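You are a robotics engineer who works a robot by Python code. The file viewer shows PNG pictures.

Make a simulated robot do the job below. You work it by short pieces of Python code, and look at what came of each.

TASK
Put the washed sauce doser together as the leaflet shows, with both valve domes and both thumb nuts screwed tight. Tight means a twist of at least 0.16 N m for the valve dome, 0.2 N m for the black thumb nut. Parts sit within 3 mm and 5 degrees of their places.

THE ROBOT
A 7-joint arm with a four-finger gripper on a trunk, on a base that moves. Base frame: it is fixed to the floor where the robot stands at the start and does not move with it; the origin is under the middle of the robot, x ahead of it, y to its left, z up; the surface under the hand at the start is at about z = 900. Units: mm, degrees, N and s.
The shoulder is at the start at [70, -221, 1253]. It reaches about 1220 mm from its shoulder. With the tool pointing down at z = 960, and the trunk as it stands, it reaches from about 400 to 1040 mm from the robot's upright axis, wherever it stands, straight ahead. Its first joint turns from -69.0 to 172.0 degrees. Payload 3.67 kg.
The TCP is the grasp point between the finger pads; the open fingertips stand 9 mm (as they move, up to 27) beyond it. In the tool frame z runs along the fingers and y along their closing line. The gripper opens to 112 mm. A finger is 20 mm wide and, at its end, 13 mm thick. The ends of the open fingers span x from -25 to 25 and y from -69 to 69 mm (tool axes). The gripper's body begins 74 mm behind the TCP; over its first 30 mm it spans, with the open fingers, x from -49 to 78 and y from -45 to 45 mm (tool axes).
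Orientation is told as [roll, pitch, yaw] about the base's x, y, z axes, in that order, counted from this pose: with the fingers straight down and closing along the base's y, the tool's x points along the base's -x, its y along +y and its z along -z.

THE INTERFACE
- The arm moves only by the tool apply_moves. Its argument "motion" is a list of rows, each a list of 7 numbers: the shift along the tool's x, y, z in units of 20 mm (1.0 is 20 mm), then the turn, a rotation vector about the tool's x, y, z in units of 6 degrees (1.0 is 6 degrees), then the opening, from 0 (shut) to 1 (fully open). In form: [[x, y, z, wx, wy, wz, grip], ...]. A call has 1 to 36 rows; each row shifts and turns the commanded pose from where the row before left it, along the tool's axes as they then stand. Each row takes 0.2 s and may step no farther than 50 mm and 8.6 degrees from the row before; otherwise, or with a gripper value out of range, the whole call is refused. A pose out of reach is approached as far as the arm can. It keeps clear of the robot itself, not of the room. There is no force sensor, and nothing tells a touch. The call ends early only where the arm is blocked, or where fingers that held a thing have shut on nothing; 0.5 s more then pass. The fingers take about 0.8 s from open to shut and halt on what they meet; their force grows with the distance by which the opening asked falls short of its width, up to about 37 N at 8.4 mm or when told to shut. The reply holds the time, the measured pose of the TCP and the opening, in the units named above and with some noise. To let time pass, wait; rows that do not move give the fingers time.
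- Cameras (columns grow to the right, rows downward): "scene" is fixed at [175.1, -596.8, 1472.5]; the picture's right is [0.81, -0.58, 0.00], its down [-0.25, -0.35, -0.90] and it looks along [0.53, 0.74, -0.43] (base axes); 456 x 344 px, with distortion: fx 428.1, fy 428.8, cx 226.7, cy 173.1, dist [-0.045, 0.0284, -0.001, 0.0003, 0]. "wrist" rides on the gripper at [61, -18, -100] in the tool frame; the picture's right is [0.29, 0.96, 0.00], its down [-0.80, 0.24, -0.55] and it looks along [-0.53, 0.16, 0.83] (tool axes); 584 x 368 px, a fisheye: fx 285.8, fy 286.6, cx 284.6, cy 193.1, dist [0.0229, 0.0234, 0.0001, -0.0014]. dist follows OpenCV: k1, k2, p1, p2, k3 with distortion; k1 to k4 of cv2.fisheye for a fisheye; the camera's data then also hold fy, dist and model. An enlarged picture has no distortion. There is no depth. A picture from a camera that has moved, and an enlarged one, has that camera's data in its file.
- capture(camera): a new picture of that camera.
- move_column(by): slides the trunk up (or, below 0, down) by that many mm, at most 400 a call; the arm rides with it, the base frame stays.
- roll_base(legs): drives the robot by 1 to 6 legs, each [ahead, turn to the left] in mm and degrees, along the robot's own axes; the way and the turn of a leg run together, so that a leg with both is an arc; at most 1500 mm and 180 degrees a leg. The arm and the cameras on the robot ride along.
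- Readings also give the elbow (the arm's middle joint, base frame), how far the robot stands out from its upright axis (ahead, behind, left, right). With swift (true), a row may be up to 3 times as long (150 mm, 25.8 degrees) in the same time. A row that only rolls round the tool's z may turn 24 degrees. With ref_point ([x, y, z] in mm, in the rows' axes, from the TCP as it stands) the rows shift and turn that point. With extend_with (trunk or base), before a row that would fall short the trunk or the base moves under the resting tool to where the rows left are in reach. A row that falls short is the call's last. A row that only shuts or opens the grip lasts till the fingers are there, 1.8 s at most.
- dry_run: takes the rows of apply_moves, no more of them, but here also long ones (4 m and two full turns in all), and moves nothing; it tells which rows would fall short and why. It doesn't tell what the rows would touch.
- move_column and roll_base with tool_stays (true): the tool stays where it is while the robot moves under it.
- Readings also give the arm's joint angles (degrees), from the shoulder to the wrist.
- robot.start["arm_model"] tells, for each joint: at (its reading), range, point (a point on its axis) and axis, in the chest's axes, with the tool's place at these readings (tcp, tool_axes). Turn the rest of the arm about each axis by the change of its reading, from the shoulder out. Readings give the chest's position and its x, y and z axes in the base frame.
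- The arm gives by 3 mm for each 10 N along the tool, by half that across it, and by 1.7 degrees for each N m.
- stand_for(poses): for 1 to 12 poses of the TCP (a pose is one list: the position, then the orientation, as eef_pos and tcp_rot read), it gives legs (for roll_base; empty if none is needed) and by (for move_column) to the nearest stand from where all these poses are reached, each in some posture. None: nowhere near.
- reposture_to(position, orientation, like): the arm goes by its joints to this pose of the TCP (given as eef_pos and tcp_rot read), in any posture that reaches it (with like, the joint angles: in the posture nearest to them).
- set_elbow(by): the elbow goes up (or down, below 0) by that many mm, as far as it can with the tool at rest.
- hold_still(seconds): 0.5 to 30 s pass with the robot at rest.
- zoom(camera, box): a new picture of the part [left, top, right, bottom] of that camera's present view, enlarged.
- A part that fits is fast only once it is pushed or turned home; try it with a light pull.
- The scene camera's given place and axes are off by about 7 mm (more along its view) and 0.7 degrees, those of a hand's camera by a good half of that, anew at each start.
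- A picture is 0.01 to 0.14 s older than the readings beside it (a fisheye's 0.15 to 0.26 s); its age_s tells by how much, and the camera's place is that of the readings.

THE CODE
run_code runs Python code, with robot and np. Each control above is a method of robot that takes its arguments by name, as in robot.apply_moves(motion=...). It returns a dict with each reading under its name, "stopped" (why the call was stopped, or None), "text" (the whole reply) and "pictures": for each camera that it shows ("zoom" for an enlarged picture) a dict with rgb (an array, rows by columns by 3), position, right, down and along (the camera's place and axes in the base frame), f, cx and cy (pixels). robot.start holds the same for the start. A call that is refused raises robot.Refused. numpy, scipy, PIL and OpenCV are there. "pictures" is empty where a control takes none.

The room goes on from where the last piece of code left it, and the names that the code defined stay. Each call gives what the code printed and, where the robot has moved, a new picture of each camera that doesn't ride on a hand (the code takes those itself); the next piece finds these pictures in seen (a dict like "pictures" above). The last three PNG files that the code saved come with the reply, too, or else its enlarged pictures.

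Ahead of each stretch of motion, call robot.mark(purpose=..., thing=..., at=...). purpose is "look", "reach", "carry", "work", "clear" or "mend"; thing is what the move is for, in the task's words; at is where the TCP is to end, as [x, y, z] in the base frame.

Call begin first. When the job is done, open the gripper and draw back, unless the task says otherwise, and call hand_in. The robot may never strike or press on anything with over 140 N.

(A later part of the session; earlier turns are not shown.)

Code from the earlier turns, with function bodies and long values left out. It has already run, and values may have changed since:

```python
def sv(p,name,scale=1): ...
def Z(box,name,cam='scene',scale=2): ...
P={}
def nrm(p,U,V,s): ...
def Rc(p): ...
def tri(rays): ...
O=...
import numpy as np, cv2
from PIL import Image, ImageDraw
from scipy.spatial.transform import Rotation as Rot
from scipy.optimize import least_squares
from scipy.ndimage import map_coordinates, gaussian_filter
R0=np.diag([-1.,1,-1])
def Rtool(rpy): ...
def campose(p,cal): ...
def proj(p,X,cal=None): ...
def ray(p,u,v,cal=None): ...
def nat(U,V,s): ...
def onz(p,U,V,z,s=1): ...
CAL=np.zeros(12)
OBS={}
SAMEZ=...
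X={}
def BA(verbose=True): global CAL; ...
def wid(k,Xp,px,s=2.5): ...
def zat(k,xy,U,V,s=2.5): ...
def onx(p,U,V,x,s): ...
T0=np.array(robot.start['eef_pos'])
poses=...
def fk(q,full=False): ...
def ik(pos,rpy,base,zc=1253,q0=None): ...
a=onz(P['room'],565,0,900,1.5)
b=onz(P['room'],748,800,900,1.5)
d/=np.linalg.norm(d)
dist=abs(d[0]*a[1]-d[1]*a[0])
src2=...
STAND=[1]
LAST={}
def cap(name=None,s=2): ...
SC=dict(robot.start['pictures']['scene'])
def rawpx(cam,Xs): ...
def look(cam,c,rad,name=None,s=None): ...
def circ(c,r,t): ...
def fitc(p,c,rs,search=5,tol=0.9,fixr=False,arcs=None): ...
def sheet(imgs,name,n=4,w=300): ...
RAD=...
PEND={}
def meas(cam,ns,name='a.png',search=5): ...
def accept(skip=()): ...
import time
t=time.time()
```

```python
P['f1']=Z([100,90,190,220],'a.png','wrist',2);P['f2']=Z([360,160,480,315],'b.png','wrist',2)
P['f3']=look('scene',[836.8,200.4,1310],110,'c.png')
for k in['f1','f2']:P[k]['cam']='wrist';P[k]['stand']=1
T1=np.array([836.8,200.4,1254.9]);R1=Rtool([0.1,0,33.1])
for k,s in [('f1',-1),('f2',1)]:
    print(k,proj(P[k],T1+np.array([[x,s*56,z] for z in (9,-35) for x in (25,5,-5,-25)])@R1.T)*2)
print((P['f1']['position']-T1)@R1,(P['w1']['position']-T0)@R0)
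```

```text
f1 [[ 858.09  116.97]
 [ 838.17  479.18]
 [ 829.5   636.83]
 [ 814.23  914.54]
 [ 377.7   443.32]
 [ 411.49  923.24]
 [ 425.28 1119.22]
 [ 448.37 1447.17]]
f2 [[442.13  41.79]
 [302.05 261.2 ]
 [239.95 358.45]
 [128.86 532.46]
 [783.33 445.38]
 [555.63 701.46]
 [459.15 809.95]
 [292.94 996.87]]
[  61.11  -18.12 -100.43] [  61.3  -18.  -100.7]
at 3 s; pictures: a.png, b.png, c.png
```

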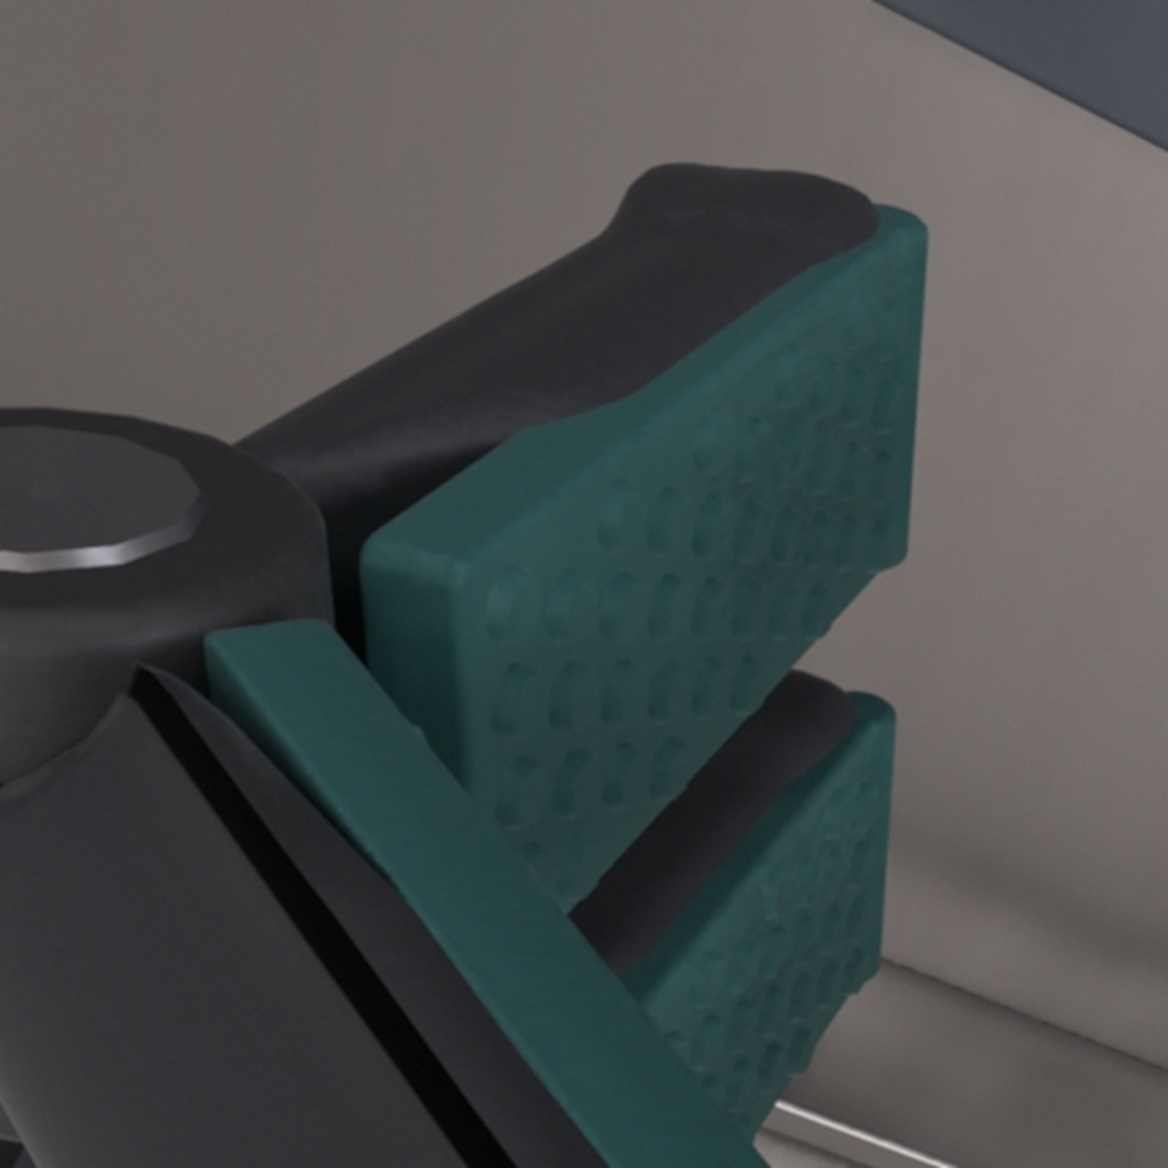

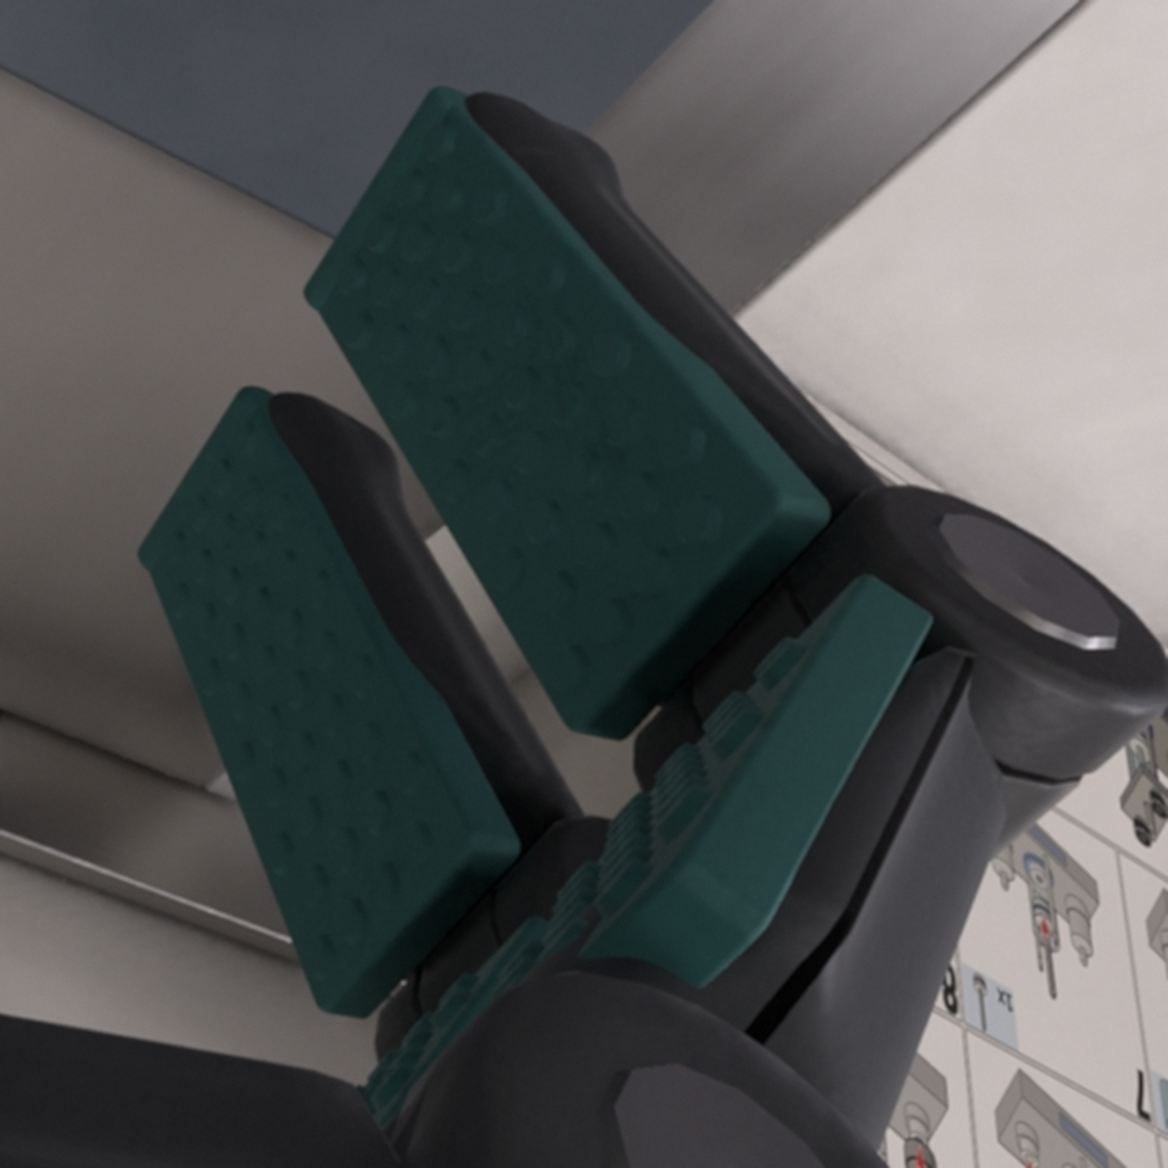

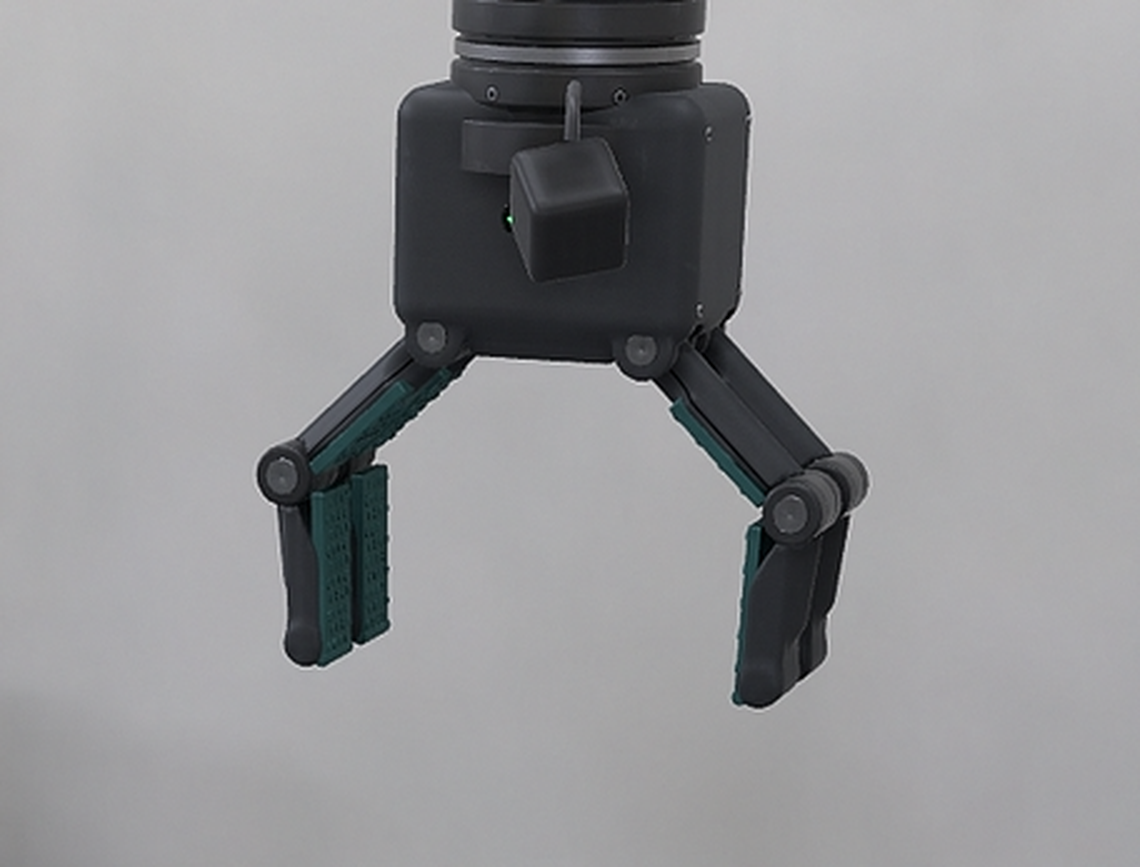

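```python
TOOLOBS=[]
for k,s,tips in [('f1',-1,[(926,218),(907,562),(895,703),(880,978)]),('f2',1,[(435,88),(303,295),(243,387),(137,557)])]:
    for x,uv in zip((24.7,5.3,-5.3,-24.7),tips): TOOLOBS.append((k,T1+R1@[x,s*56,8.3],nat(*uv,2),.5))
TOOLOBS.append(('f1',T1+R1@[24.7,-56.7,-35.7],nat(462,565,2),1.))
for x,uv in zip((24.7,5.3,-5.3,-24.7),[(783,503),(572,730),(483,843),(322,1010)]): TOOLOBS.append(('f2',T1+R1@[x,56.7,-35.7],nat(*uv,2),1.5))
def toolres(cal):
    out=[]
    for k,Xw,uv,sg in TOOLOBS:
        o,d=ray(P[k],*uv,cal);out.append(np.cross(Xw-o,d)/sg)
    return np.concatenate(out)
import inspect
BAsrc=r'''
def BA(verbose=True):
    global CAL
    names=sorted({n for _,n in OBS})
    cnt={n:len({P[k]['stand'] for k,m in OBS if m==n}) for n in names}
    names=[n for n in names if cnt[n]>1 or any(n in g and any(cnt.get(m,0)>1 for m in g) for g in SAMEZ)]
    stands=sorted({P[k]['stand'] for k,_ in OBS if P[k]['cam']=='wrist'})
    x0=[CAL,np.zeros(6*len(stands))]+[X[n] for n in names]
    x0=np.concatenate(x0); off=12+6*len(stands)
    obs=[(k,n,uv) for (k,n),uv in OBS.items() if n in names]
    d=np.array([[(u-P[k]['cx'])/P[k]['f'],(v-P[k]['cy'])/P[k]['f'],1.] for k,_,(u,v) in obs]); d/=np.linalg.norm(d,axis=1)[:,None]
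    e1=np.cross([0,1,0],d);e1/=np.linalg.norm(e1,axis=1)[:,None];e2=np.cross(d,e1)
    RR=np.array([Rc(P[k]) for k,_,_ in obs]);oo=np.array([P[k]['position'] for k,_,_ in obs])
    isw=np.array([P[k]['cam']=='wrist' for k,_,_ in obs]);si=np.array([stands.index(P[k]['stand']) if P[k]['cam']=='wrist' else -1 for k,_,_ in obs]);idx=np.array([names.index(n) for _,n,_ in obs])
    gs=[[names.index(n) for n in g if n in names] for g in SAMEZ]
    tc={}
    def res(x,rep=False):
        cal=x[:12];st=np.vstack([x[12:off].reshape(-1,6),np.zeros(6)]);XX=x[off:].reshape(-1,3)
        kk=cal.tobytes()
        if kk not in tc: tc[kk]=toolres(cal)
        r=[cal/np.array([5,5,8,.5,.5,.5,3,3,4,.3,.3,.3]),(st/np.array([.2,.2,.2,.04,.04,.04])).ravel(),tc[kk]]
        q=XX[idx]-oo-st[si,:3];q=q-np.cross(np.radians(st[si,3:]),q);q=np.einsum('ni,nij->nj',q,RR)
        c=cal.reshape(2,6);Rk=Rot.from_rotvec(np.radians(c[:,3:])).as_matrix()
        q=np.einsum('ni,nij->nj',q-c[isw*1,:3],Rk[isw*1])
        e=np.stack([(q*e1).sum(1),(q*e2).sum(1)],1);sig=np.where(isw,0.04+0.0003*np.linalg.norm(q,axis=1),.15)
        r.append((e/sig[:,None]).ravel())
        if rep:
            for o_,ee,sg in zip(obs,e,sig):
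                if np.linalg.norm(ee)>2.5*sg: print('  big',o_[:2],ee)
        for g in gs:
            if len(g)>1: z=XX[g,2];r.append((z-z.mean())/.1)
        return np.concatenate(r)
    s=least_squares(res,x0,loss='soft_l1',f_scale=2,x_scale='jac'); CAL=s.x[:12]
    sd=np.sqrt(np.diag(np.linalg.inv(s.jac.T@s.jac)))
    res(s.x,True); print('cal',CAL,'\nsd',sd[:12],'cost',s.cost,len(s.fun)-len(s.x))
    for i,n in enumerate(names):
        X[n]=s.x[off+3*i:off+3+3*i]
        if verbose is True or (verbose and n in verbose): print(n,X[n],sd[off+3*i:off+3+3*i])
    return dict(zip(stands,s.x[12:off].reshape(-1,6)))
'''
exec(BAsrc);print(BA());print(toolres(CAL).reshape(-1,3))
```

```text
cal [ 1.9   3.45 -0.84 -0.14  0.05 -0.39 -0.74 -3.77 -9.1  -0.48 -0.44  0.29] 
sd [1.26 1.12 0.93 0.06 0.07 0.06 0.24 0.3  0.43 0.1  0.06 0.06] cost 19.74795738352309 109
ballA [778.5  419.49 918.88] [0.82 1.09 0.82]
ballB [739.01 -35.03 918.87] [0.7  0.45 0.82]
bc1 [743.15  30.89 939.25] [0.65 0.53 0.8 ]
bc2 [ 817.25 -163.01  939.22] [0.79 0.41 0.81]
bc3 [ 917.94 -124.06  939.24] [0.98 0.52 0.81]
boss [830.4  -46.61 953.04] [0.83 0.55 0.86]
domeA [917.7   86.57 978.8 ] [0.7  0.53 0.69]
domeB [ 765.94 -145.57  978.8 ] [0.62 0.35 0.7 ]
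gasket [682.4  176.62 923.78] [0.65 0.55 0.76]
nutA [873.44 304.32 926.02] [0.75 0.77 0.77]
nutB [1010.99  -69.99  926.  ] [0.92 0.62 0.76]
pc1 [698.2  138.13 918.73] [0.63 0.55 0.75]
pc2 [714.35  86.8  918.73] [0.64 0.5  0.75]
pc3 [818.91 120.74 918.7 ] [0.78 0.61 0.75]
pc4 [803.01 171.94 918.7 ] [0.75 0.65 0.75]
piston [ 959.79   26.07 1016.7 ] [0.69 0.52 0.66]
plC [758.65 129.57 918.72] [0.68 0.53 0.74]
plF [798.55 142.31 918.72] [0.71 0.55 0.74]
plN [718.66 116.69 918.72] [0.65 0.53 0.75]
ring1 [575.28 421.43 916.78] [0.69 0.84 0.82]
ring2 [600.42 356.27 916.77] [0.67 0.75 0.82]
seatA [648.81 483.02 932.95] [0.7  0.94 0.78]
seatB [733.01 316.9  932.94] [0.67 0.7  0.77]
sockL [802.29  25.9  951.95] [0.89 0.75 0.88]
sockR [ 858.2  -119.23  951.95] [0.89 0.5  0.87]
tube [767.37 258.95 988.77] [0.59 0.58 0.68]
{0: array([-0.  ,  0.01,  0.12,  0.02, -0.01,  0.01]), 1: array([ 0.  , -0.  , -0.11, -0.02, -0.02, -0.01])}
[[-0.23  0.27 -0.12]
 [ 0.81 -0.64  0.48]
 [-0.37  0.74 -0.19]
 [ 1.13 -0.97  0.77]
 [-0.52  0.04  0.05]
 [-0.17 -0.36 -0.33]
 [-0.85  0.47  0.29]
 [ 0.1  -0.34 -0.31]
 [-0.59 -0.28 -0.45]
 [ 0.32  0.16  0.18]
 [ 0.11  0.21  0.32]
 [ 0.38  0.29  0.55]
 [ 0.1   0.27  0.5 ]]
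at 3 s; pictures: none, as the robot has not moved
```

```python
src3=r'''
CMD=dict(p=T1.copy(),yaw=33.1,R=R1.copy(),w=112.)
RD={}
def send(seq,quiet=False):
    """seq: list of (pos, R, width, yaw) commanded poses, one per row"""
    for i0 in range(0,len(seq),36):
        rows=[];p,R=CMD['p'],CMD['R']
        for q,Rn,w,y in seq[i0:i0+36]:
            rv=np.degrees(Rot.from_matrix(R.T@Rn).as_rotvec())/6;sh=R.T@(q-p)/20
            rows.append([round(float(v),5) for v in [*sh,*rv,min(1,max(0,w/112))]]);p,R=q,Rn
        r=robot.apply_moves(motion=rows);STAND[0]+=1
        CMD.update(p=np.array(p),R=R,w=w,yaw=y);RD.clear();RD.update(r)
        if r['stopped']: print('STOPPED',r['text']);raise RuntimeError('stopped')
    if not quiet: rep()
    return r
def err():
    return np.array(RD['eef_pos'])-CMD['p'],np.degrees(Rot.from_matrix(Rtool(RD['tcp_rot'])@CMD['R'].T).as_rotvec())
def rep():
    e=err();print('t',RD['time'],'pos',RD['eef_pos'],'rot',RD['tcp_rot'],'w',RD['grip_width'],'| err',e[0],e[1],'j',np.round(RD['joint angles']))
def path(wps,yaw=None,w=None,v=40,acc=12,blend=40,rot_span=(0,1),w_span=(0,1),tilt=(0,0),vend=None,rmax=8.4):
    pts=[CMD['p']]+[np.array(a,float) for a in wps];C=[pts[0]]
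    for a,b,c in zip(pts,pts[1:],pts[2:]):
        l1,l2=np.linalg.norm(b-a),np.linalg.norm(c-b);s=b+(a-b)/l1*min(blend,l1/2);e=b+(c-b)/l2*min(blend,l2/2)
        C+=[(1-t)**2*s+2*t*(1-t)*b+t*t*e for t in np.linspace(0,1,12)]
    C=np.array(C+[pts[-1]]);S=np.r_[0,np.cumsum(np.linalg.norm(np.diff(C,axis=0),axis=1))];L=max(S[-1],1e-6)
    y0=CMD['yaw'];y1=y0 if yaw is None else yaw;w0=CMD['w'];w1=w0 if w is None else w
    t0=Rot.from_matrix(CMD['R']@Rtool([0,0,y0]).T).as_rotvec();t1=np.radians([*tilt,0])
    for n in range(1,200):
        i=np.arange(n);sp=np.minimum(np.minimum(acc*(i+.7),(vend or acc)*(n-i-.3)),v)
        if sp.sum()<L: continue
        u=np.cumsum(sp)/sp.sum();fr=lambda sp_:np.clip((u-sp_[0])/(sp_[1]-sp_[0]),0,1)
        if np.abs(np.diff(np.r_[0,fr(rot_span)])).max()*np.hypot(y1-y0,np.degrees(np.linalg.norm(t1-t0)))<=rmax: break
    return [(np.array([np.interp(a*L,S,C[:,k]) for k in range(3)]),Rot.from_rotvec(t0+(t1-t0)*b).as_matrix()@Rtool([0,0,y0+(y1-y0)*b]),w0+(w1-w0)*c,y0+(y1-y0)*b) for a,b,c in zip(u,fr(rot_span),fr(w_span))]
def go(wps,mark=None,**k):
    if mark: robot.mark(purpose=mark[0],thing=mark[1],at=[round(float(a),1) for a in wps[-1]])
    return send(path(wps,**k))
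def grip(w): return send([(CMD['p'],CMD['R'],w,CMD['yaw'])])
def tipd(w): return 27-55.5+np.sqrt(55.5**2-(w/2-15)**2)
def up(p,dz): return np.array(p,float)+[0,0,dz]
def atz(p,z): return np.array([p[0],p[1],z],float)
'''
exec(src3)
print('leaflet corner',onz(P['w3'],890,905,905,2))
go([atz(X['seatA'],1080),atz(X['seatA'],1000)],('reach','valve seat'),w=46,blend=60)
cap('b.png')
meas('wrist',['seatA','seatB','ring1','ring2','tube','nutA'],'a.png',5)
```

```text
leaflet corner [741.54 637.09 905.  ]
t 6.0 pos [649.4, 484.5, 999.5] rot [-0.1, -0.2, 33.2] w 45.5 | err [ 0.59  1.48 -0.5 ] [ 0.03 -0.22  0.1 ] j [137. -14.  23. 102. -10. -34.  35.]
seatA [649.27 485.06 932.95] d [0.45 2.03] r [12.99  6.89] rms 0.03 inl 0.89
seatB [733.14 319.03 932.94] d [0.13 2.14] r [12.97  6.85] rms 0.04 inl 1.01
ring1 [575.7  423.52 916.78] d [0.42 2.09] r [10.    5.88] rms 0.03 inl 0.62
ring2 no view -32 is not a number from 0 to 368
tube no view -24 is not a number from 0 to 584
nutA [873.61 306.19 926.02] d [0.16 1.87] r [4.27] rms 0.03 inl 1.01
at 6 s; pictures: scene, b.png, a.png
```

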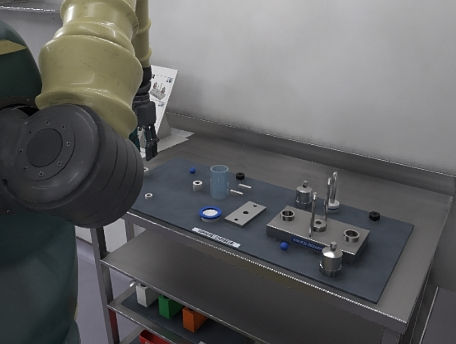

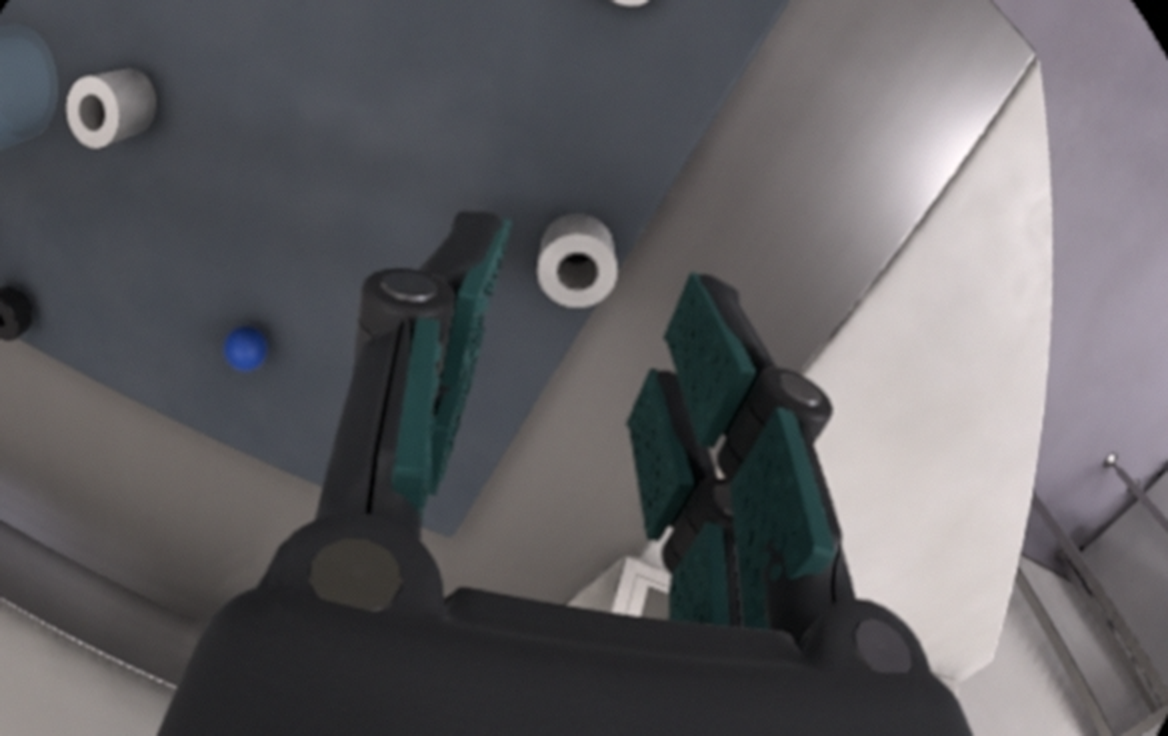

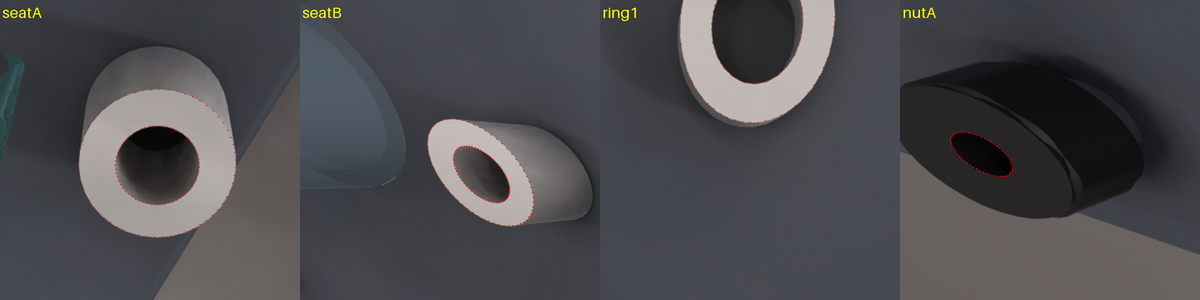

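```python
BAsrc=BAsrc.replace('[.2,.2,.2,.04,.04,.04]','[.9,.9,.7,.07,.07,.07]');exec(BAsrc)
accept();ST=BA(['seatA','seatB','sockL','sockR']);print(ST)
CAMT=np.array([61.2,-18.05,-100.55]);RCT=R0.T@Rc(P['w1'])
def toolpose(p):
    R=Rc(p)@RCT.T;return p['position']-R@CAMT,R
def overlay(p,pts,name,s=1.5):
    im=Image.fromarray(p['rgb']);im=im.resize((int(im.width*s),int(im.height*s)),Image.LANCZOS);d=ImageDraw.Draw(im)
    for u,v in (proj(p,pts)+.5)*s-.5: d.ellipse([u-2,v-2,u+2,v+2],fill=(255,0,0))
    im.save(name)
p=look('wrist',up(RD['eef_pos'],-27),42);t,R=toolpose(p);print(t,Rot.from_matrix(R@R0).as_euler('xyz',degrees=True), Rot.from_matrix(toolpose(P['f1'])[1]@R0).as_euler('xyz',degrees=True))
overlay(p,t+np.array([[x,s*22.75,tipd(45.5)-.7] for x in (24.7,5.3,-5.3,-24.7) for s in(1,-1)])@R.T,'b.png')
meas('wrist',['seatA'],'a.png',4);PEND.clear()
```

```text
cal [ 0.69  3.15 -1.88 -0.16  0.1  -0.36 -0.65 -3.64 -9.12 -0.43 -0.47  0.32] 
sd [1.73 1.31 1.58 0.07 0.09 0.07 0.27 0.33 0.43 0.12 0.07 0.09] cost 19.67037762780467 117
seatA [649.18 484.41 932.19] [0.81 1.02 0.87]
seatB [733.32 317.87 932.18] [0.75 0.81 0.86]
sockL [802.54  26.35 951.25] [1.   0.89 1.  ]
sockR [ 858.45 -119.1   951.25] [1.05 0.8  0.99]
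{0: array([-0.21,  0.14,  0.56,  0.01, -0.01, -0.  ]), 1: array([ 0.32,  0.61, -0.16,  0.01, -0.04, -0.03]), 2: array([-0.09, -0.7 , -0.32, -0.02,  0.01,  0.02])}
[ 649.4   483.47 1001.03] [-0.01 -0.18 33.07] [ 0.04  0.04 33.19]
seatA [649.44 485.27 932.19] d [0.26 0.86] r [13.05  6.92] rms 0.03 inl 0.92
at 6 s; pictures: b.png, a.png
```

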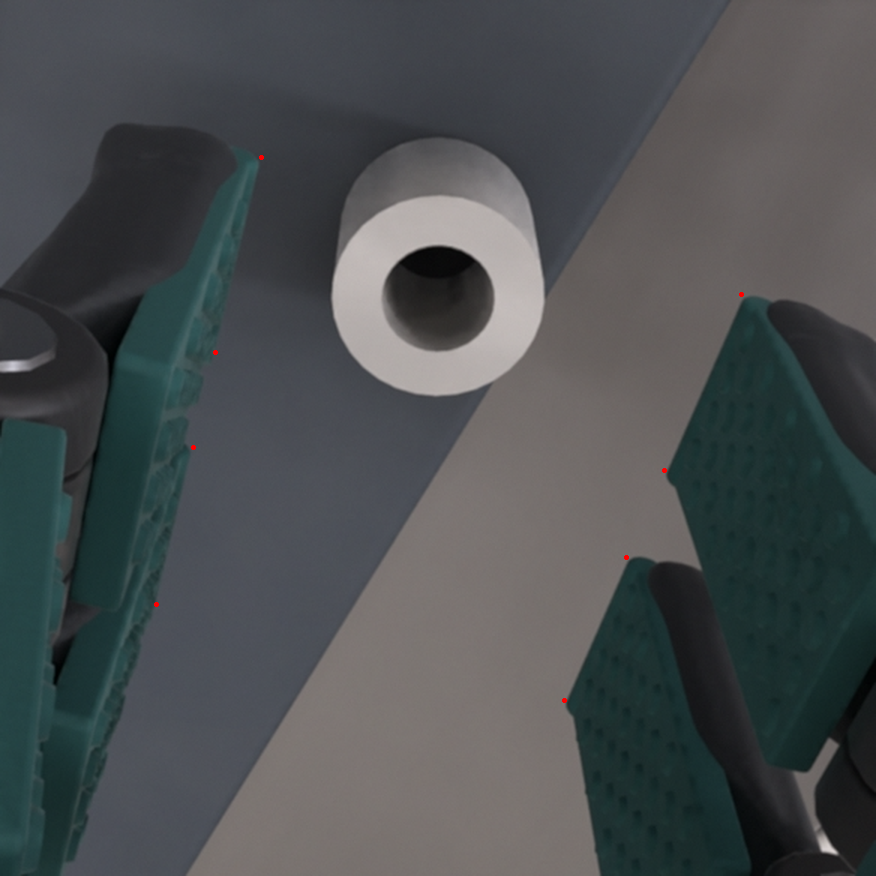

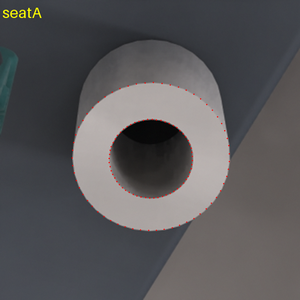

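```python
for k,q in [('cap',LAST['w'])]+[(k,q) for k,q in P.items() if q.get('stand')==2]+[('new',cap())]:
    t,R=toolpose(q);print(k,t,Rot.from_matrix(R@R0).as_euler('xyz',degrees=True),q['age_s'])
print(RD['text']);print(CMD['p'])
print(robot.dry_run(motion=[[0,0,0,0,0,0,46/112]])['text'])
```

```text
cap [ 649.4   483.47 1001.03] [-0.01 -0.18 33.07] 0.181
w2_seatA [ 649.4   483.47 1001.03] [-0.01 -0.18 33.07] 0.181
w2_seatB [ 649.4   483.47 1001.03] [-0.01 -0.18 33.07] 0.181
w2_ring1 [ 649.4   483.47 1001.03] [-0.01 -0.18 33.07] 0.181
w2_nutA [ 649.4   483.47 1001.03] [-0.01 -0.18 33.07] 0.181
new [ 649.4   483.47 1001.03] [-0.01 -0.18 33.07] 0.181
time: 6.0
eef_pos: [649.4, 484.5, 999.5]
tcp_rot: [-0.1, -0.2, 33.2]
grip_width: 45.5
joint angles: [137.2, -14.3, 23.1, 101.6, -10.4, -34.3, 35.1]
elbow: [531.3, 207.6, 1600.2]
joints allow a turn about the tool's z of: [10.0, -250.0]
trunk travel left (down, up): [-701.0, 139.0]
robot x, y, heading: [125.6, 33.9, 33.1]
stands out: [756.0, 280.0, 300.0, 303.0]
chest position: [122.6, 35.9, 1253.1]
chest axes: [[0.8373, 0.5468, 0.0], [-0.5468, 0.8373, -0.0002], [-0.0002, 0.0002, 1.0]]
[ 648.81  483.02 1000.  ]
every row is in reach
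at 6 s; pictures: scene
```

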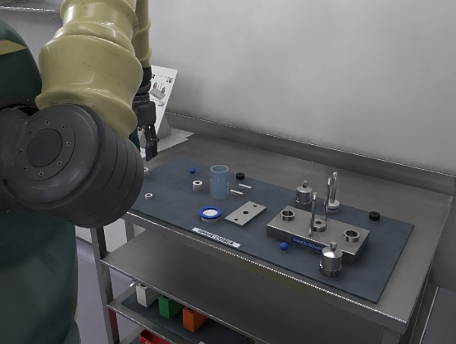

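```python
def here():
    p=cap();t,R=toolpose(p);print('cam-tool',t,Rot.from_matrix(R@R0).as_euler('xyz',degrees=True),'vs cmd',t-CMD['p'],np.degrees(Rot.from_matrix(R@CMD['R'].T).as_rotvec()));return t,R
go([CMD['p']+[0.04,1.8,-50.8]],('reach','valve seat'),w=38,tilt=(0,.15),acc=8)
t,R=here();meas('wrist',['seatA','seatB','nutA'],'a.png',4)
```

```text
t 7.2 pos [649.4, 484.9, 948.3] rot [-0.1, -0.1, 33.2] w 37.8 | err [ 0.55  0.08 -0.9 ] [-0.03 -0.29  0.1 ] j [133. -16.  21. 101. -11. -31.  35.]
cam-tool [649.88 484.05 948.84] [-0.06  0.08 33.07] vs cmd [ 1.03 -0.78 -0.36] [-0.1  -0.12 -0.03]
seatA [646.86 486.03 932.19] d [-2.32  1.62] r [13.25  6.49] rms 0.11 inl 0.35
seatB [730.58 320.71 932.18] d [-2.74  2.84] r [12.7   6.75] rms 0.02 inl 0.70
nutA no view -24 is not a number from 0 to 584
at 7 s; pictures: scene, a.png
```

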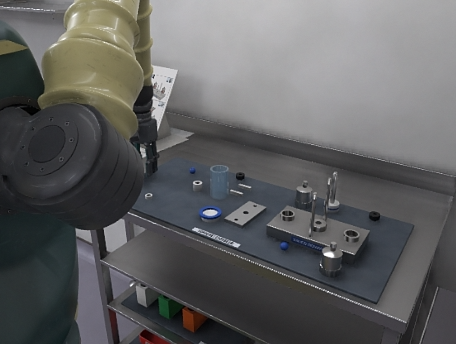

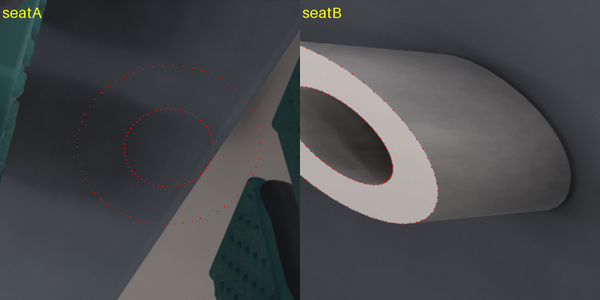

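```python
PEND.clear();cap('b.png');p=look('wrist',X['seatA'],40,'a.png');look('scene',X['seatA'],70,'c.png')
```

```text
at 7 s; pictures: b.png, a.png, c.png
```

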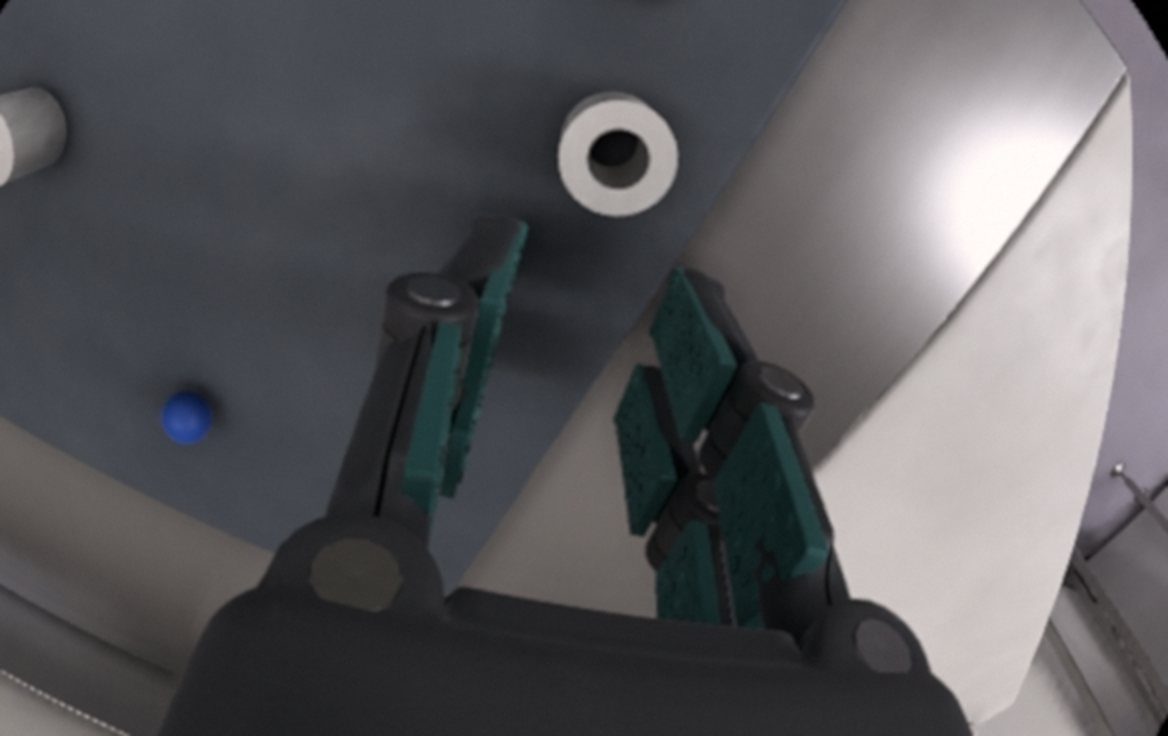

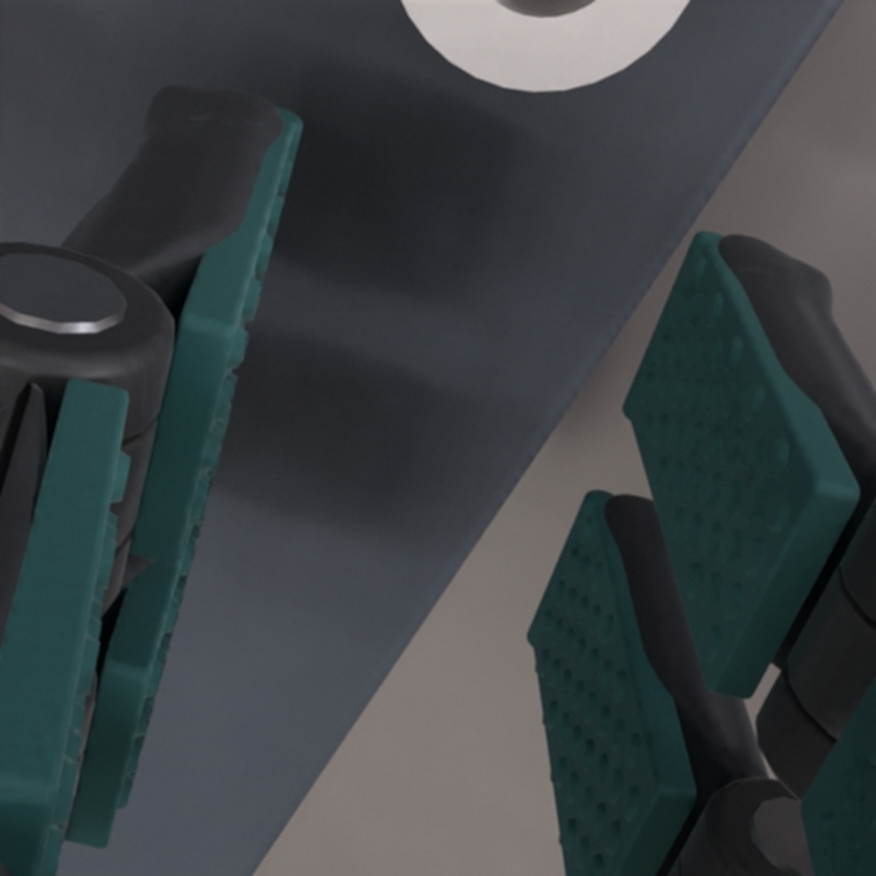

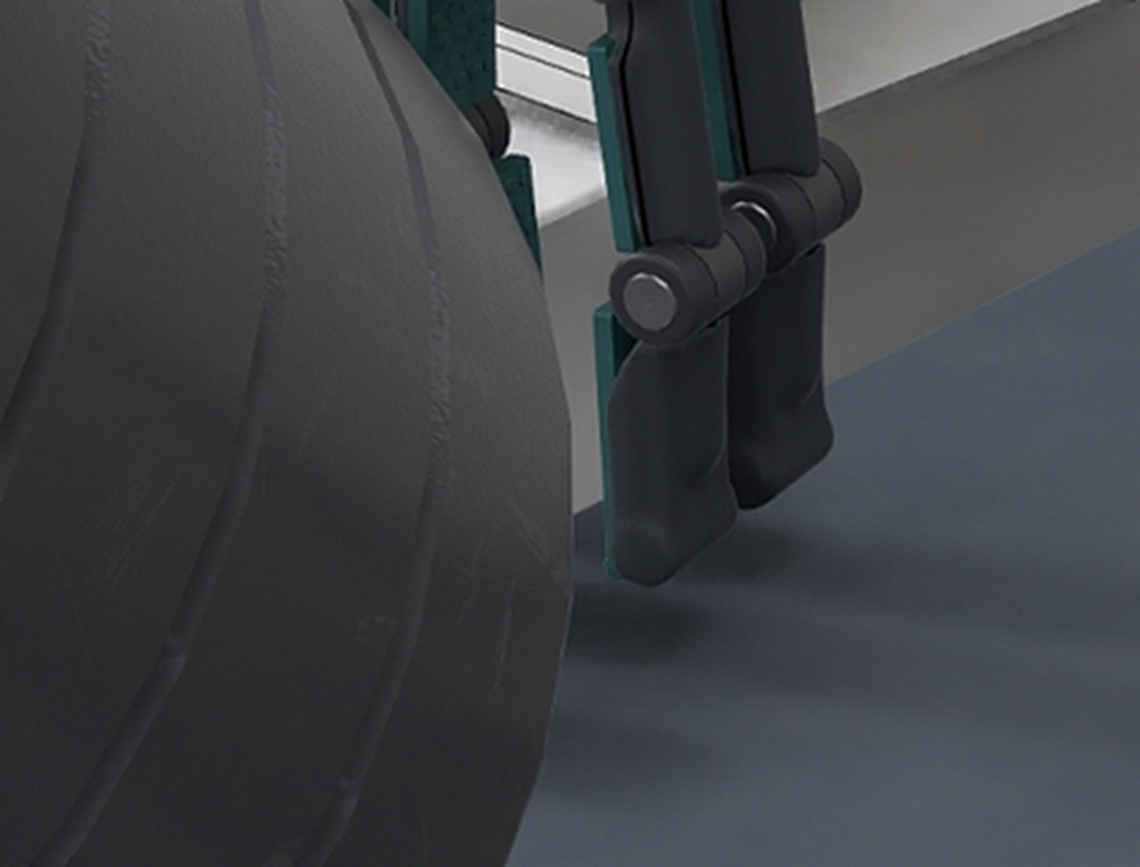

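```python
def rawray(U,V,s=2):
    p=LAST['w'];u,v=nat(U,V,s);K=np.array([[p['f'],0,p['cx']],[0,p['fy'],p['cy']],[0,0,1]])
    x=cv2.fisheye.undistortPoints(np.array([[[u,v]]],float),K,np.array(p['dist']))[0,0];o,R=campose(p,CAL);return o,R@np.r_[x,1]
def rawz(U,V,z,s=2):
    o,d=rawray(U,V,s);return o+d*(z-o[2])/d[2]
X['seatA2']=rawz(618,158,932.2);RAD['seatA2']=RAD['seatA']=RAD['seatB']=[13.03,6.92]
meas('wrist',['seatA2'],'a.png',2);PEND.clear()
print(X['seatA2'],(X['seatA2']-t)@R,'ball',rawz(186,417,X['ballA'][2]),X['ballA'])
meas('scene',['seatB','ring2','tube','nutA','gasket','plC','sockL','sockR'],'b.png',3)
```

```text
seatA2 [612.29 454.34 932.2 ] d [0.08 0.48] r [12.71  6.75] rms 0.02 inl 0.99
[612.21 453.86 932.2 ] [48.02 -4.72 16.72] ball [775.22 420.66 918.16] [778.92 420.44 918.16]
seatB [733.27 317.48 932.18] d [-0.05 -0.39] r [13.03  6.86] rms 0.08 inl 0.96
ring2 [600.68 357.7  916.03] d [0.14 0.27] r [10.04  5.81] rms 0.08 inl 0.98
tube [767.59 259.4  988.16] d [-0.11 -0.37] r [24.95 19.84] rms 0.08 inl 0.92
nutA [873.94 304.88 925.3 ] d [-0.01 -0.15] r [4.16] rms 0.08 inl 0.99
gasket [682.51 177.28 923.1 ] d [ 0.03 -0.1 ] r [27.96] rms 0.07 inl 0.99
plC [758.78 130.   918.01] d [-0.04 -0.18] r [7.11] rms 0.08 inl 1.00
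sockL [802.58  26.24 951.25] d [ 0.05 -0.11] r [16.95 13.32] rms 0.07 inl 0.97
sockR [ 858.35 -119.31  951.25] d [-0.1  -0.21] r [16.99 13.34] rms 0.07 inl 0.94
at 7 s; pictures: a.png, b.png
```

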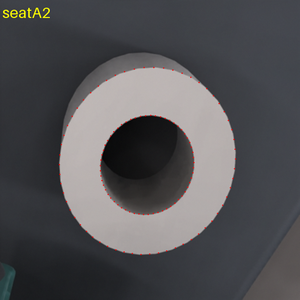

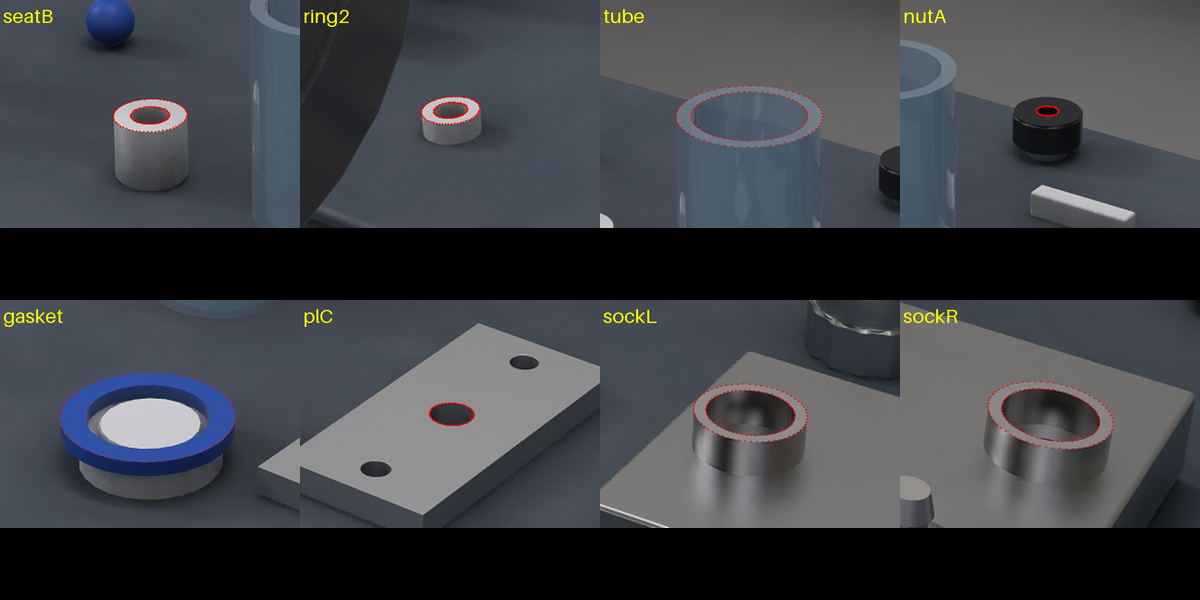

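```python
def wait(s=.5):
    r=robot.hold_still(seconds=s);STAND[0]+=1;RD.clear();RD.update(r);rep()
wait();t,R=here()
meas('wrist',['seatA2','seatB'],'a.png',4);cap('b.png');
```

```text
t 7.7 pos [649.4, 484.8, 948.6] rot [-0.1, -0.1, 33.2] w 37.8 | err [ 0.55 -0.02 -0.6 ] [-0.03 -0.29  0.1 ] j [133. -16.  21. 101. -11. -31.  35.]
cam-tool [649.87 484.   949.11] [-0.06  0.02 33.07] vs cmd [ 1.02 -0.82 -0.09] [-0.06 -0.17 -0.03]
seatA2 [611.21 451.16 932.2 ] d [-0.99 -2.7 ] r [13.04  6.9 ] rms 0.11 inl 0.28
seatB [732.68 318.8  932.18] d [-0.63  0.93] r [12.93  6.87] rms 0.02 inl 0.62
at 8 s; pictures: scene, a.png, b.png
```

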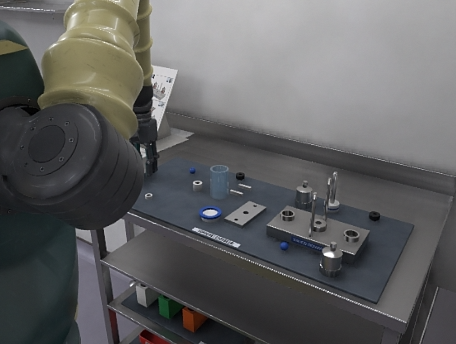

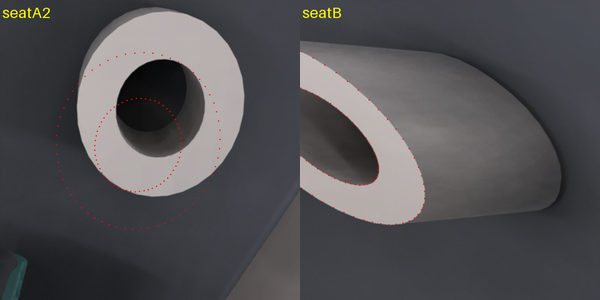

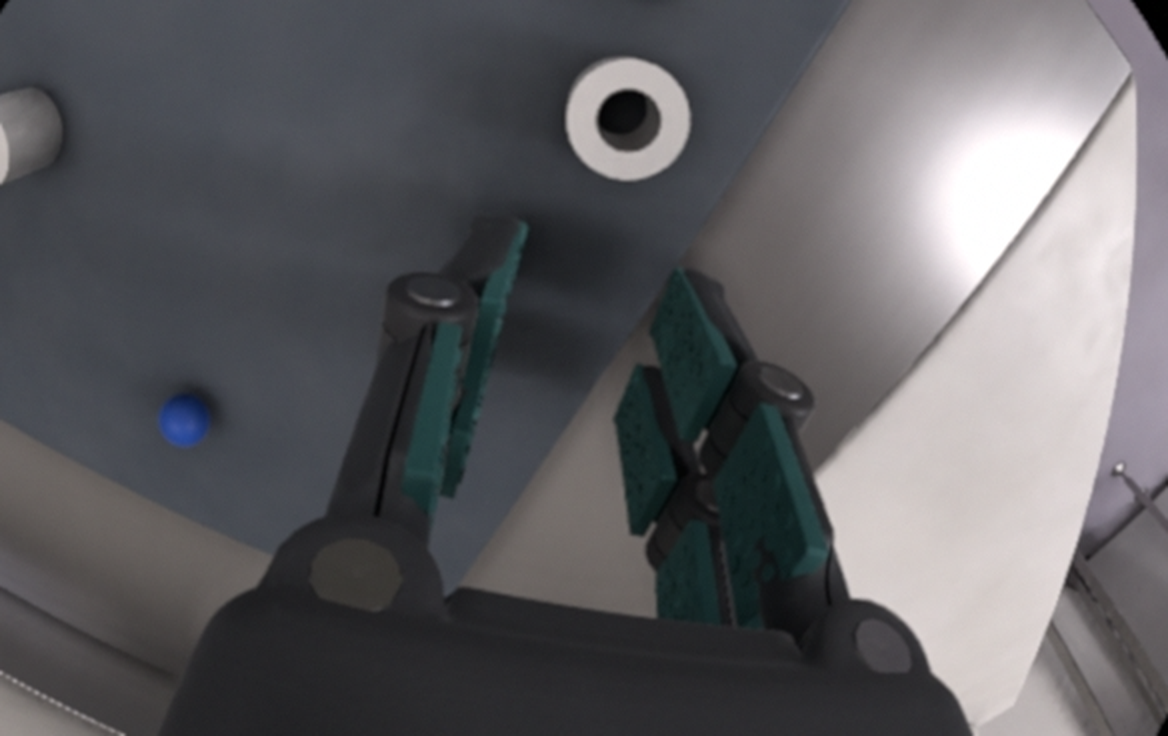

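```python
PEND.clear();X['seatA2']=rawz(628,119,932.2)
meas('wrist',['seatA2'],'a.png',2);k=list(PEND)[0];c=onz(P[k[0]],*PEND[k],932.2);PEND.clear();X['seatA2']=c
print(c,(c-t)@R,(X['ring1']-c)@R)
```

```text
seatA2 [605.33 449.2  932.2 ] d [0.08 0.57] r [12.94  6.86] rms 0.02 inl 1.00
[605.33 449.2  932.2 ] [56.31 -4.85 16.93] [39.51 -5.83 16.18]
at 8 s; pictures: a.png
```

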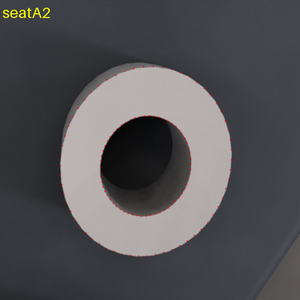

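```python
def still(seq,n=2): return seq+[seq[-1]]*n
def go(wps,mark=None,settle=2,**k):
    if mark: robot.mark(purpose=mark[0],thing=mark[1],at=[round(float(a),1) for a in wps[-1]])
    return send(still(path(wps,**k),settle))
tg=CMD['p']+np.r_[(c-t)[:2],0.7]
go([CMD['p']+R@[16,-4.85,0],tg],('mend','valve seat'),w=42,w_span=(0,.2),acc=7,v=20,tilt=(0,.15))
t,R=here();meas('wrist',['seatA2'],'a.png',3);cap('b.png');PEND.clear()
```

```text
t 9.4 pos [604.3, 450.5, 948.7] rot [-0.1, -0.2, 33.2] w 41.7 | err [-0.01  0.48 -1.2 ] [ 0.03 -0.37  0.1 ] j [136. -16.  24. 109. -15. -26.  41.]
cam-tool [604.37 449.43 948.76] [-0.13 -0.05 33.15] vs cmd [ 0.05 -0.58 -1.14] [-0.08 -0.26  0.05]
seatA2 [604.39 448.24 932.2 ] d [-0.94 -0.96] r [12.82  6.82] rms 0.02 inl 0.80
at 9 s; pictures: scene, a.png, b.png
```

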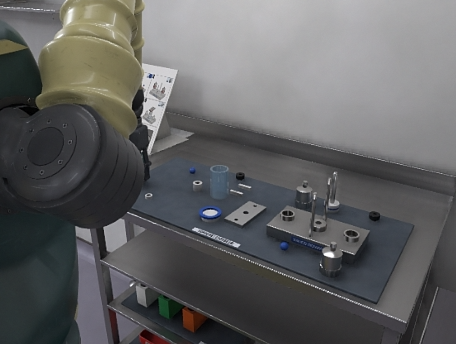

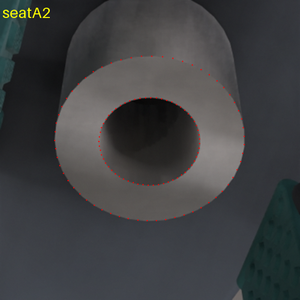

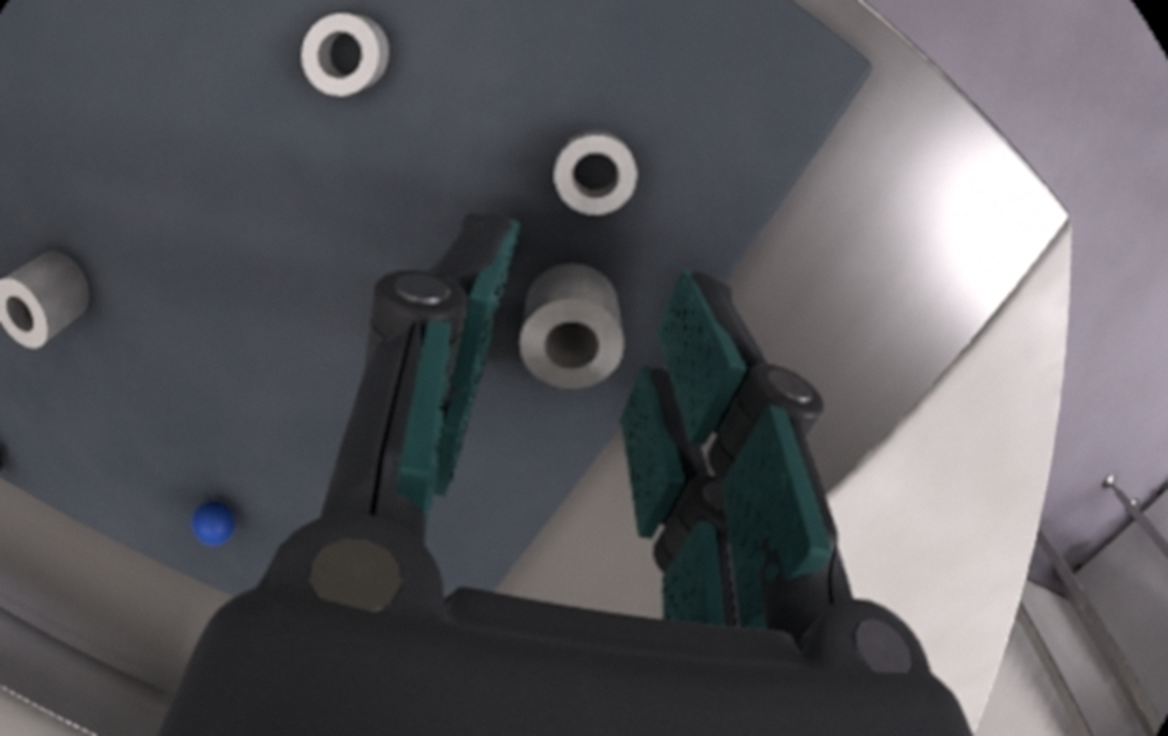

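```python
def grip(w,n=1): return send([(CMD['p'],CMD['R'],w,CMD['yaw'])]*(1+n))
robot.mark(purpose='reach',thing='valve seat',at=list(map(float,CMD['p'])))
grip(16);t,R=here()
def inhand(depth,rs,search=3,name='a.png',ref=0,arcs=None,rad=None):
    p0=cap();t,R=toolpose(p0);c=t+R@[0,0,depth];p=look('wrist',c,rad or rs[0]+6)
    f=fitc(p,c,rs,search,arcs=arcs);o,_=campose(p,CAL);c1=f['c'];c2=o+(c1-o)*rs[ref]/f['r'][ref]
    print('in hand: at given depth',(c1-t)@R,'r',f['r'],'inl %.2f'%f['inl'],'| by size',(c2-t)@R)
    f['img'].resize((876,876),Image.LANCZOS).save(name);return (c2-t)@R
h=inhand(17.5,[12.95,6.88])
```

```text
t 10.8 pos [604.7, 450.6, 948.5] rot [-0.1, -0.1, 33.2] w 23.7 | err [ 0.39  0.58 -1.4 ] [-0.03 -0.29  0.1 ] j [136. -16.  24. 109. -15. -26.  41.]
cam-tool [604.7  449.54 948.54] [-0.11 -0.02 33.15] vs cmd [ 0.39 -0.48 -1.36] [-0.08 -0.23  0.05]
in hand: at given depth [ 0.1  -0.03 17.5 ] r [12.91  6.88] inl 0.72 | by size [-0.12  0.03 17.89]
at 11 s; pictures: scene, a.png
```

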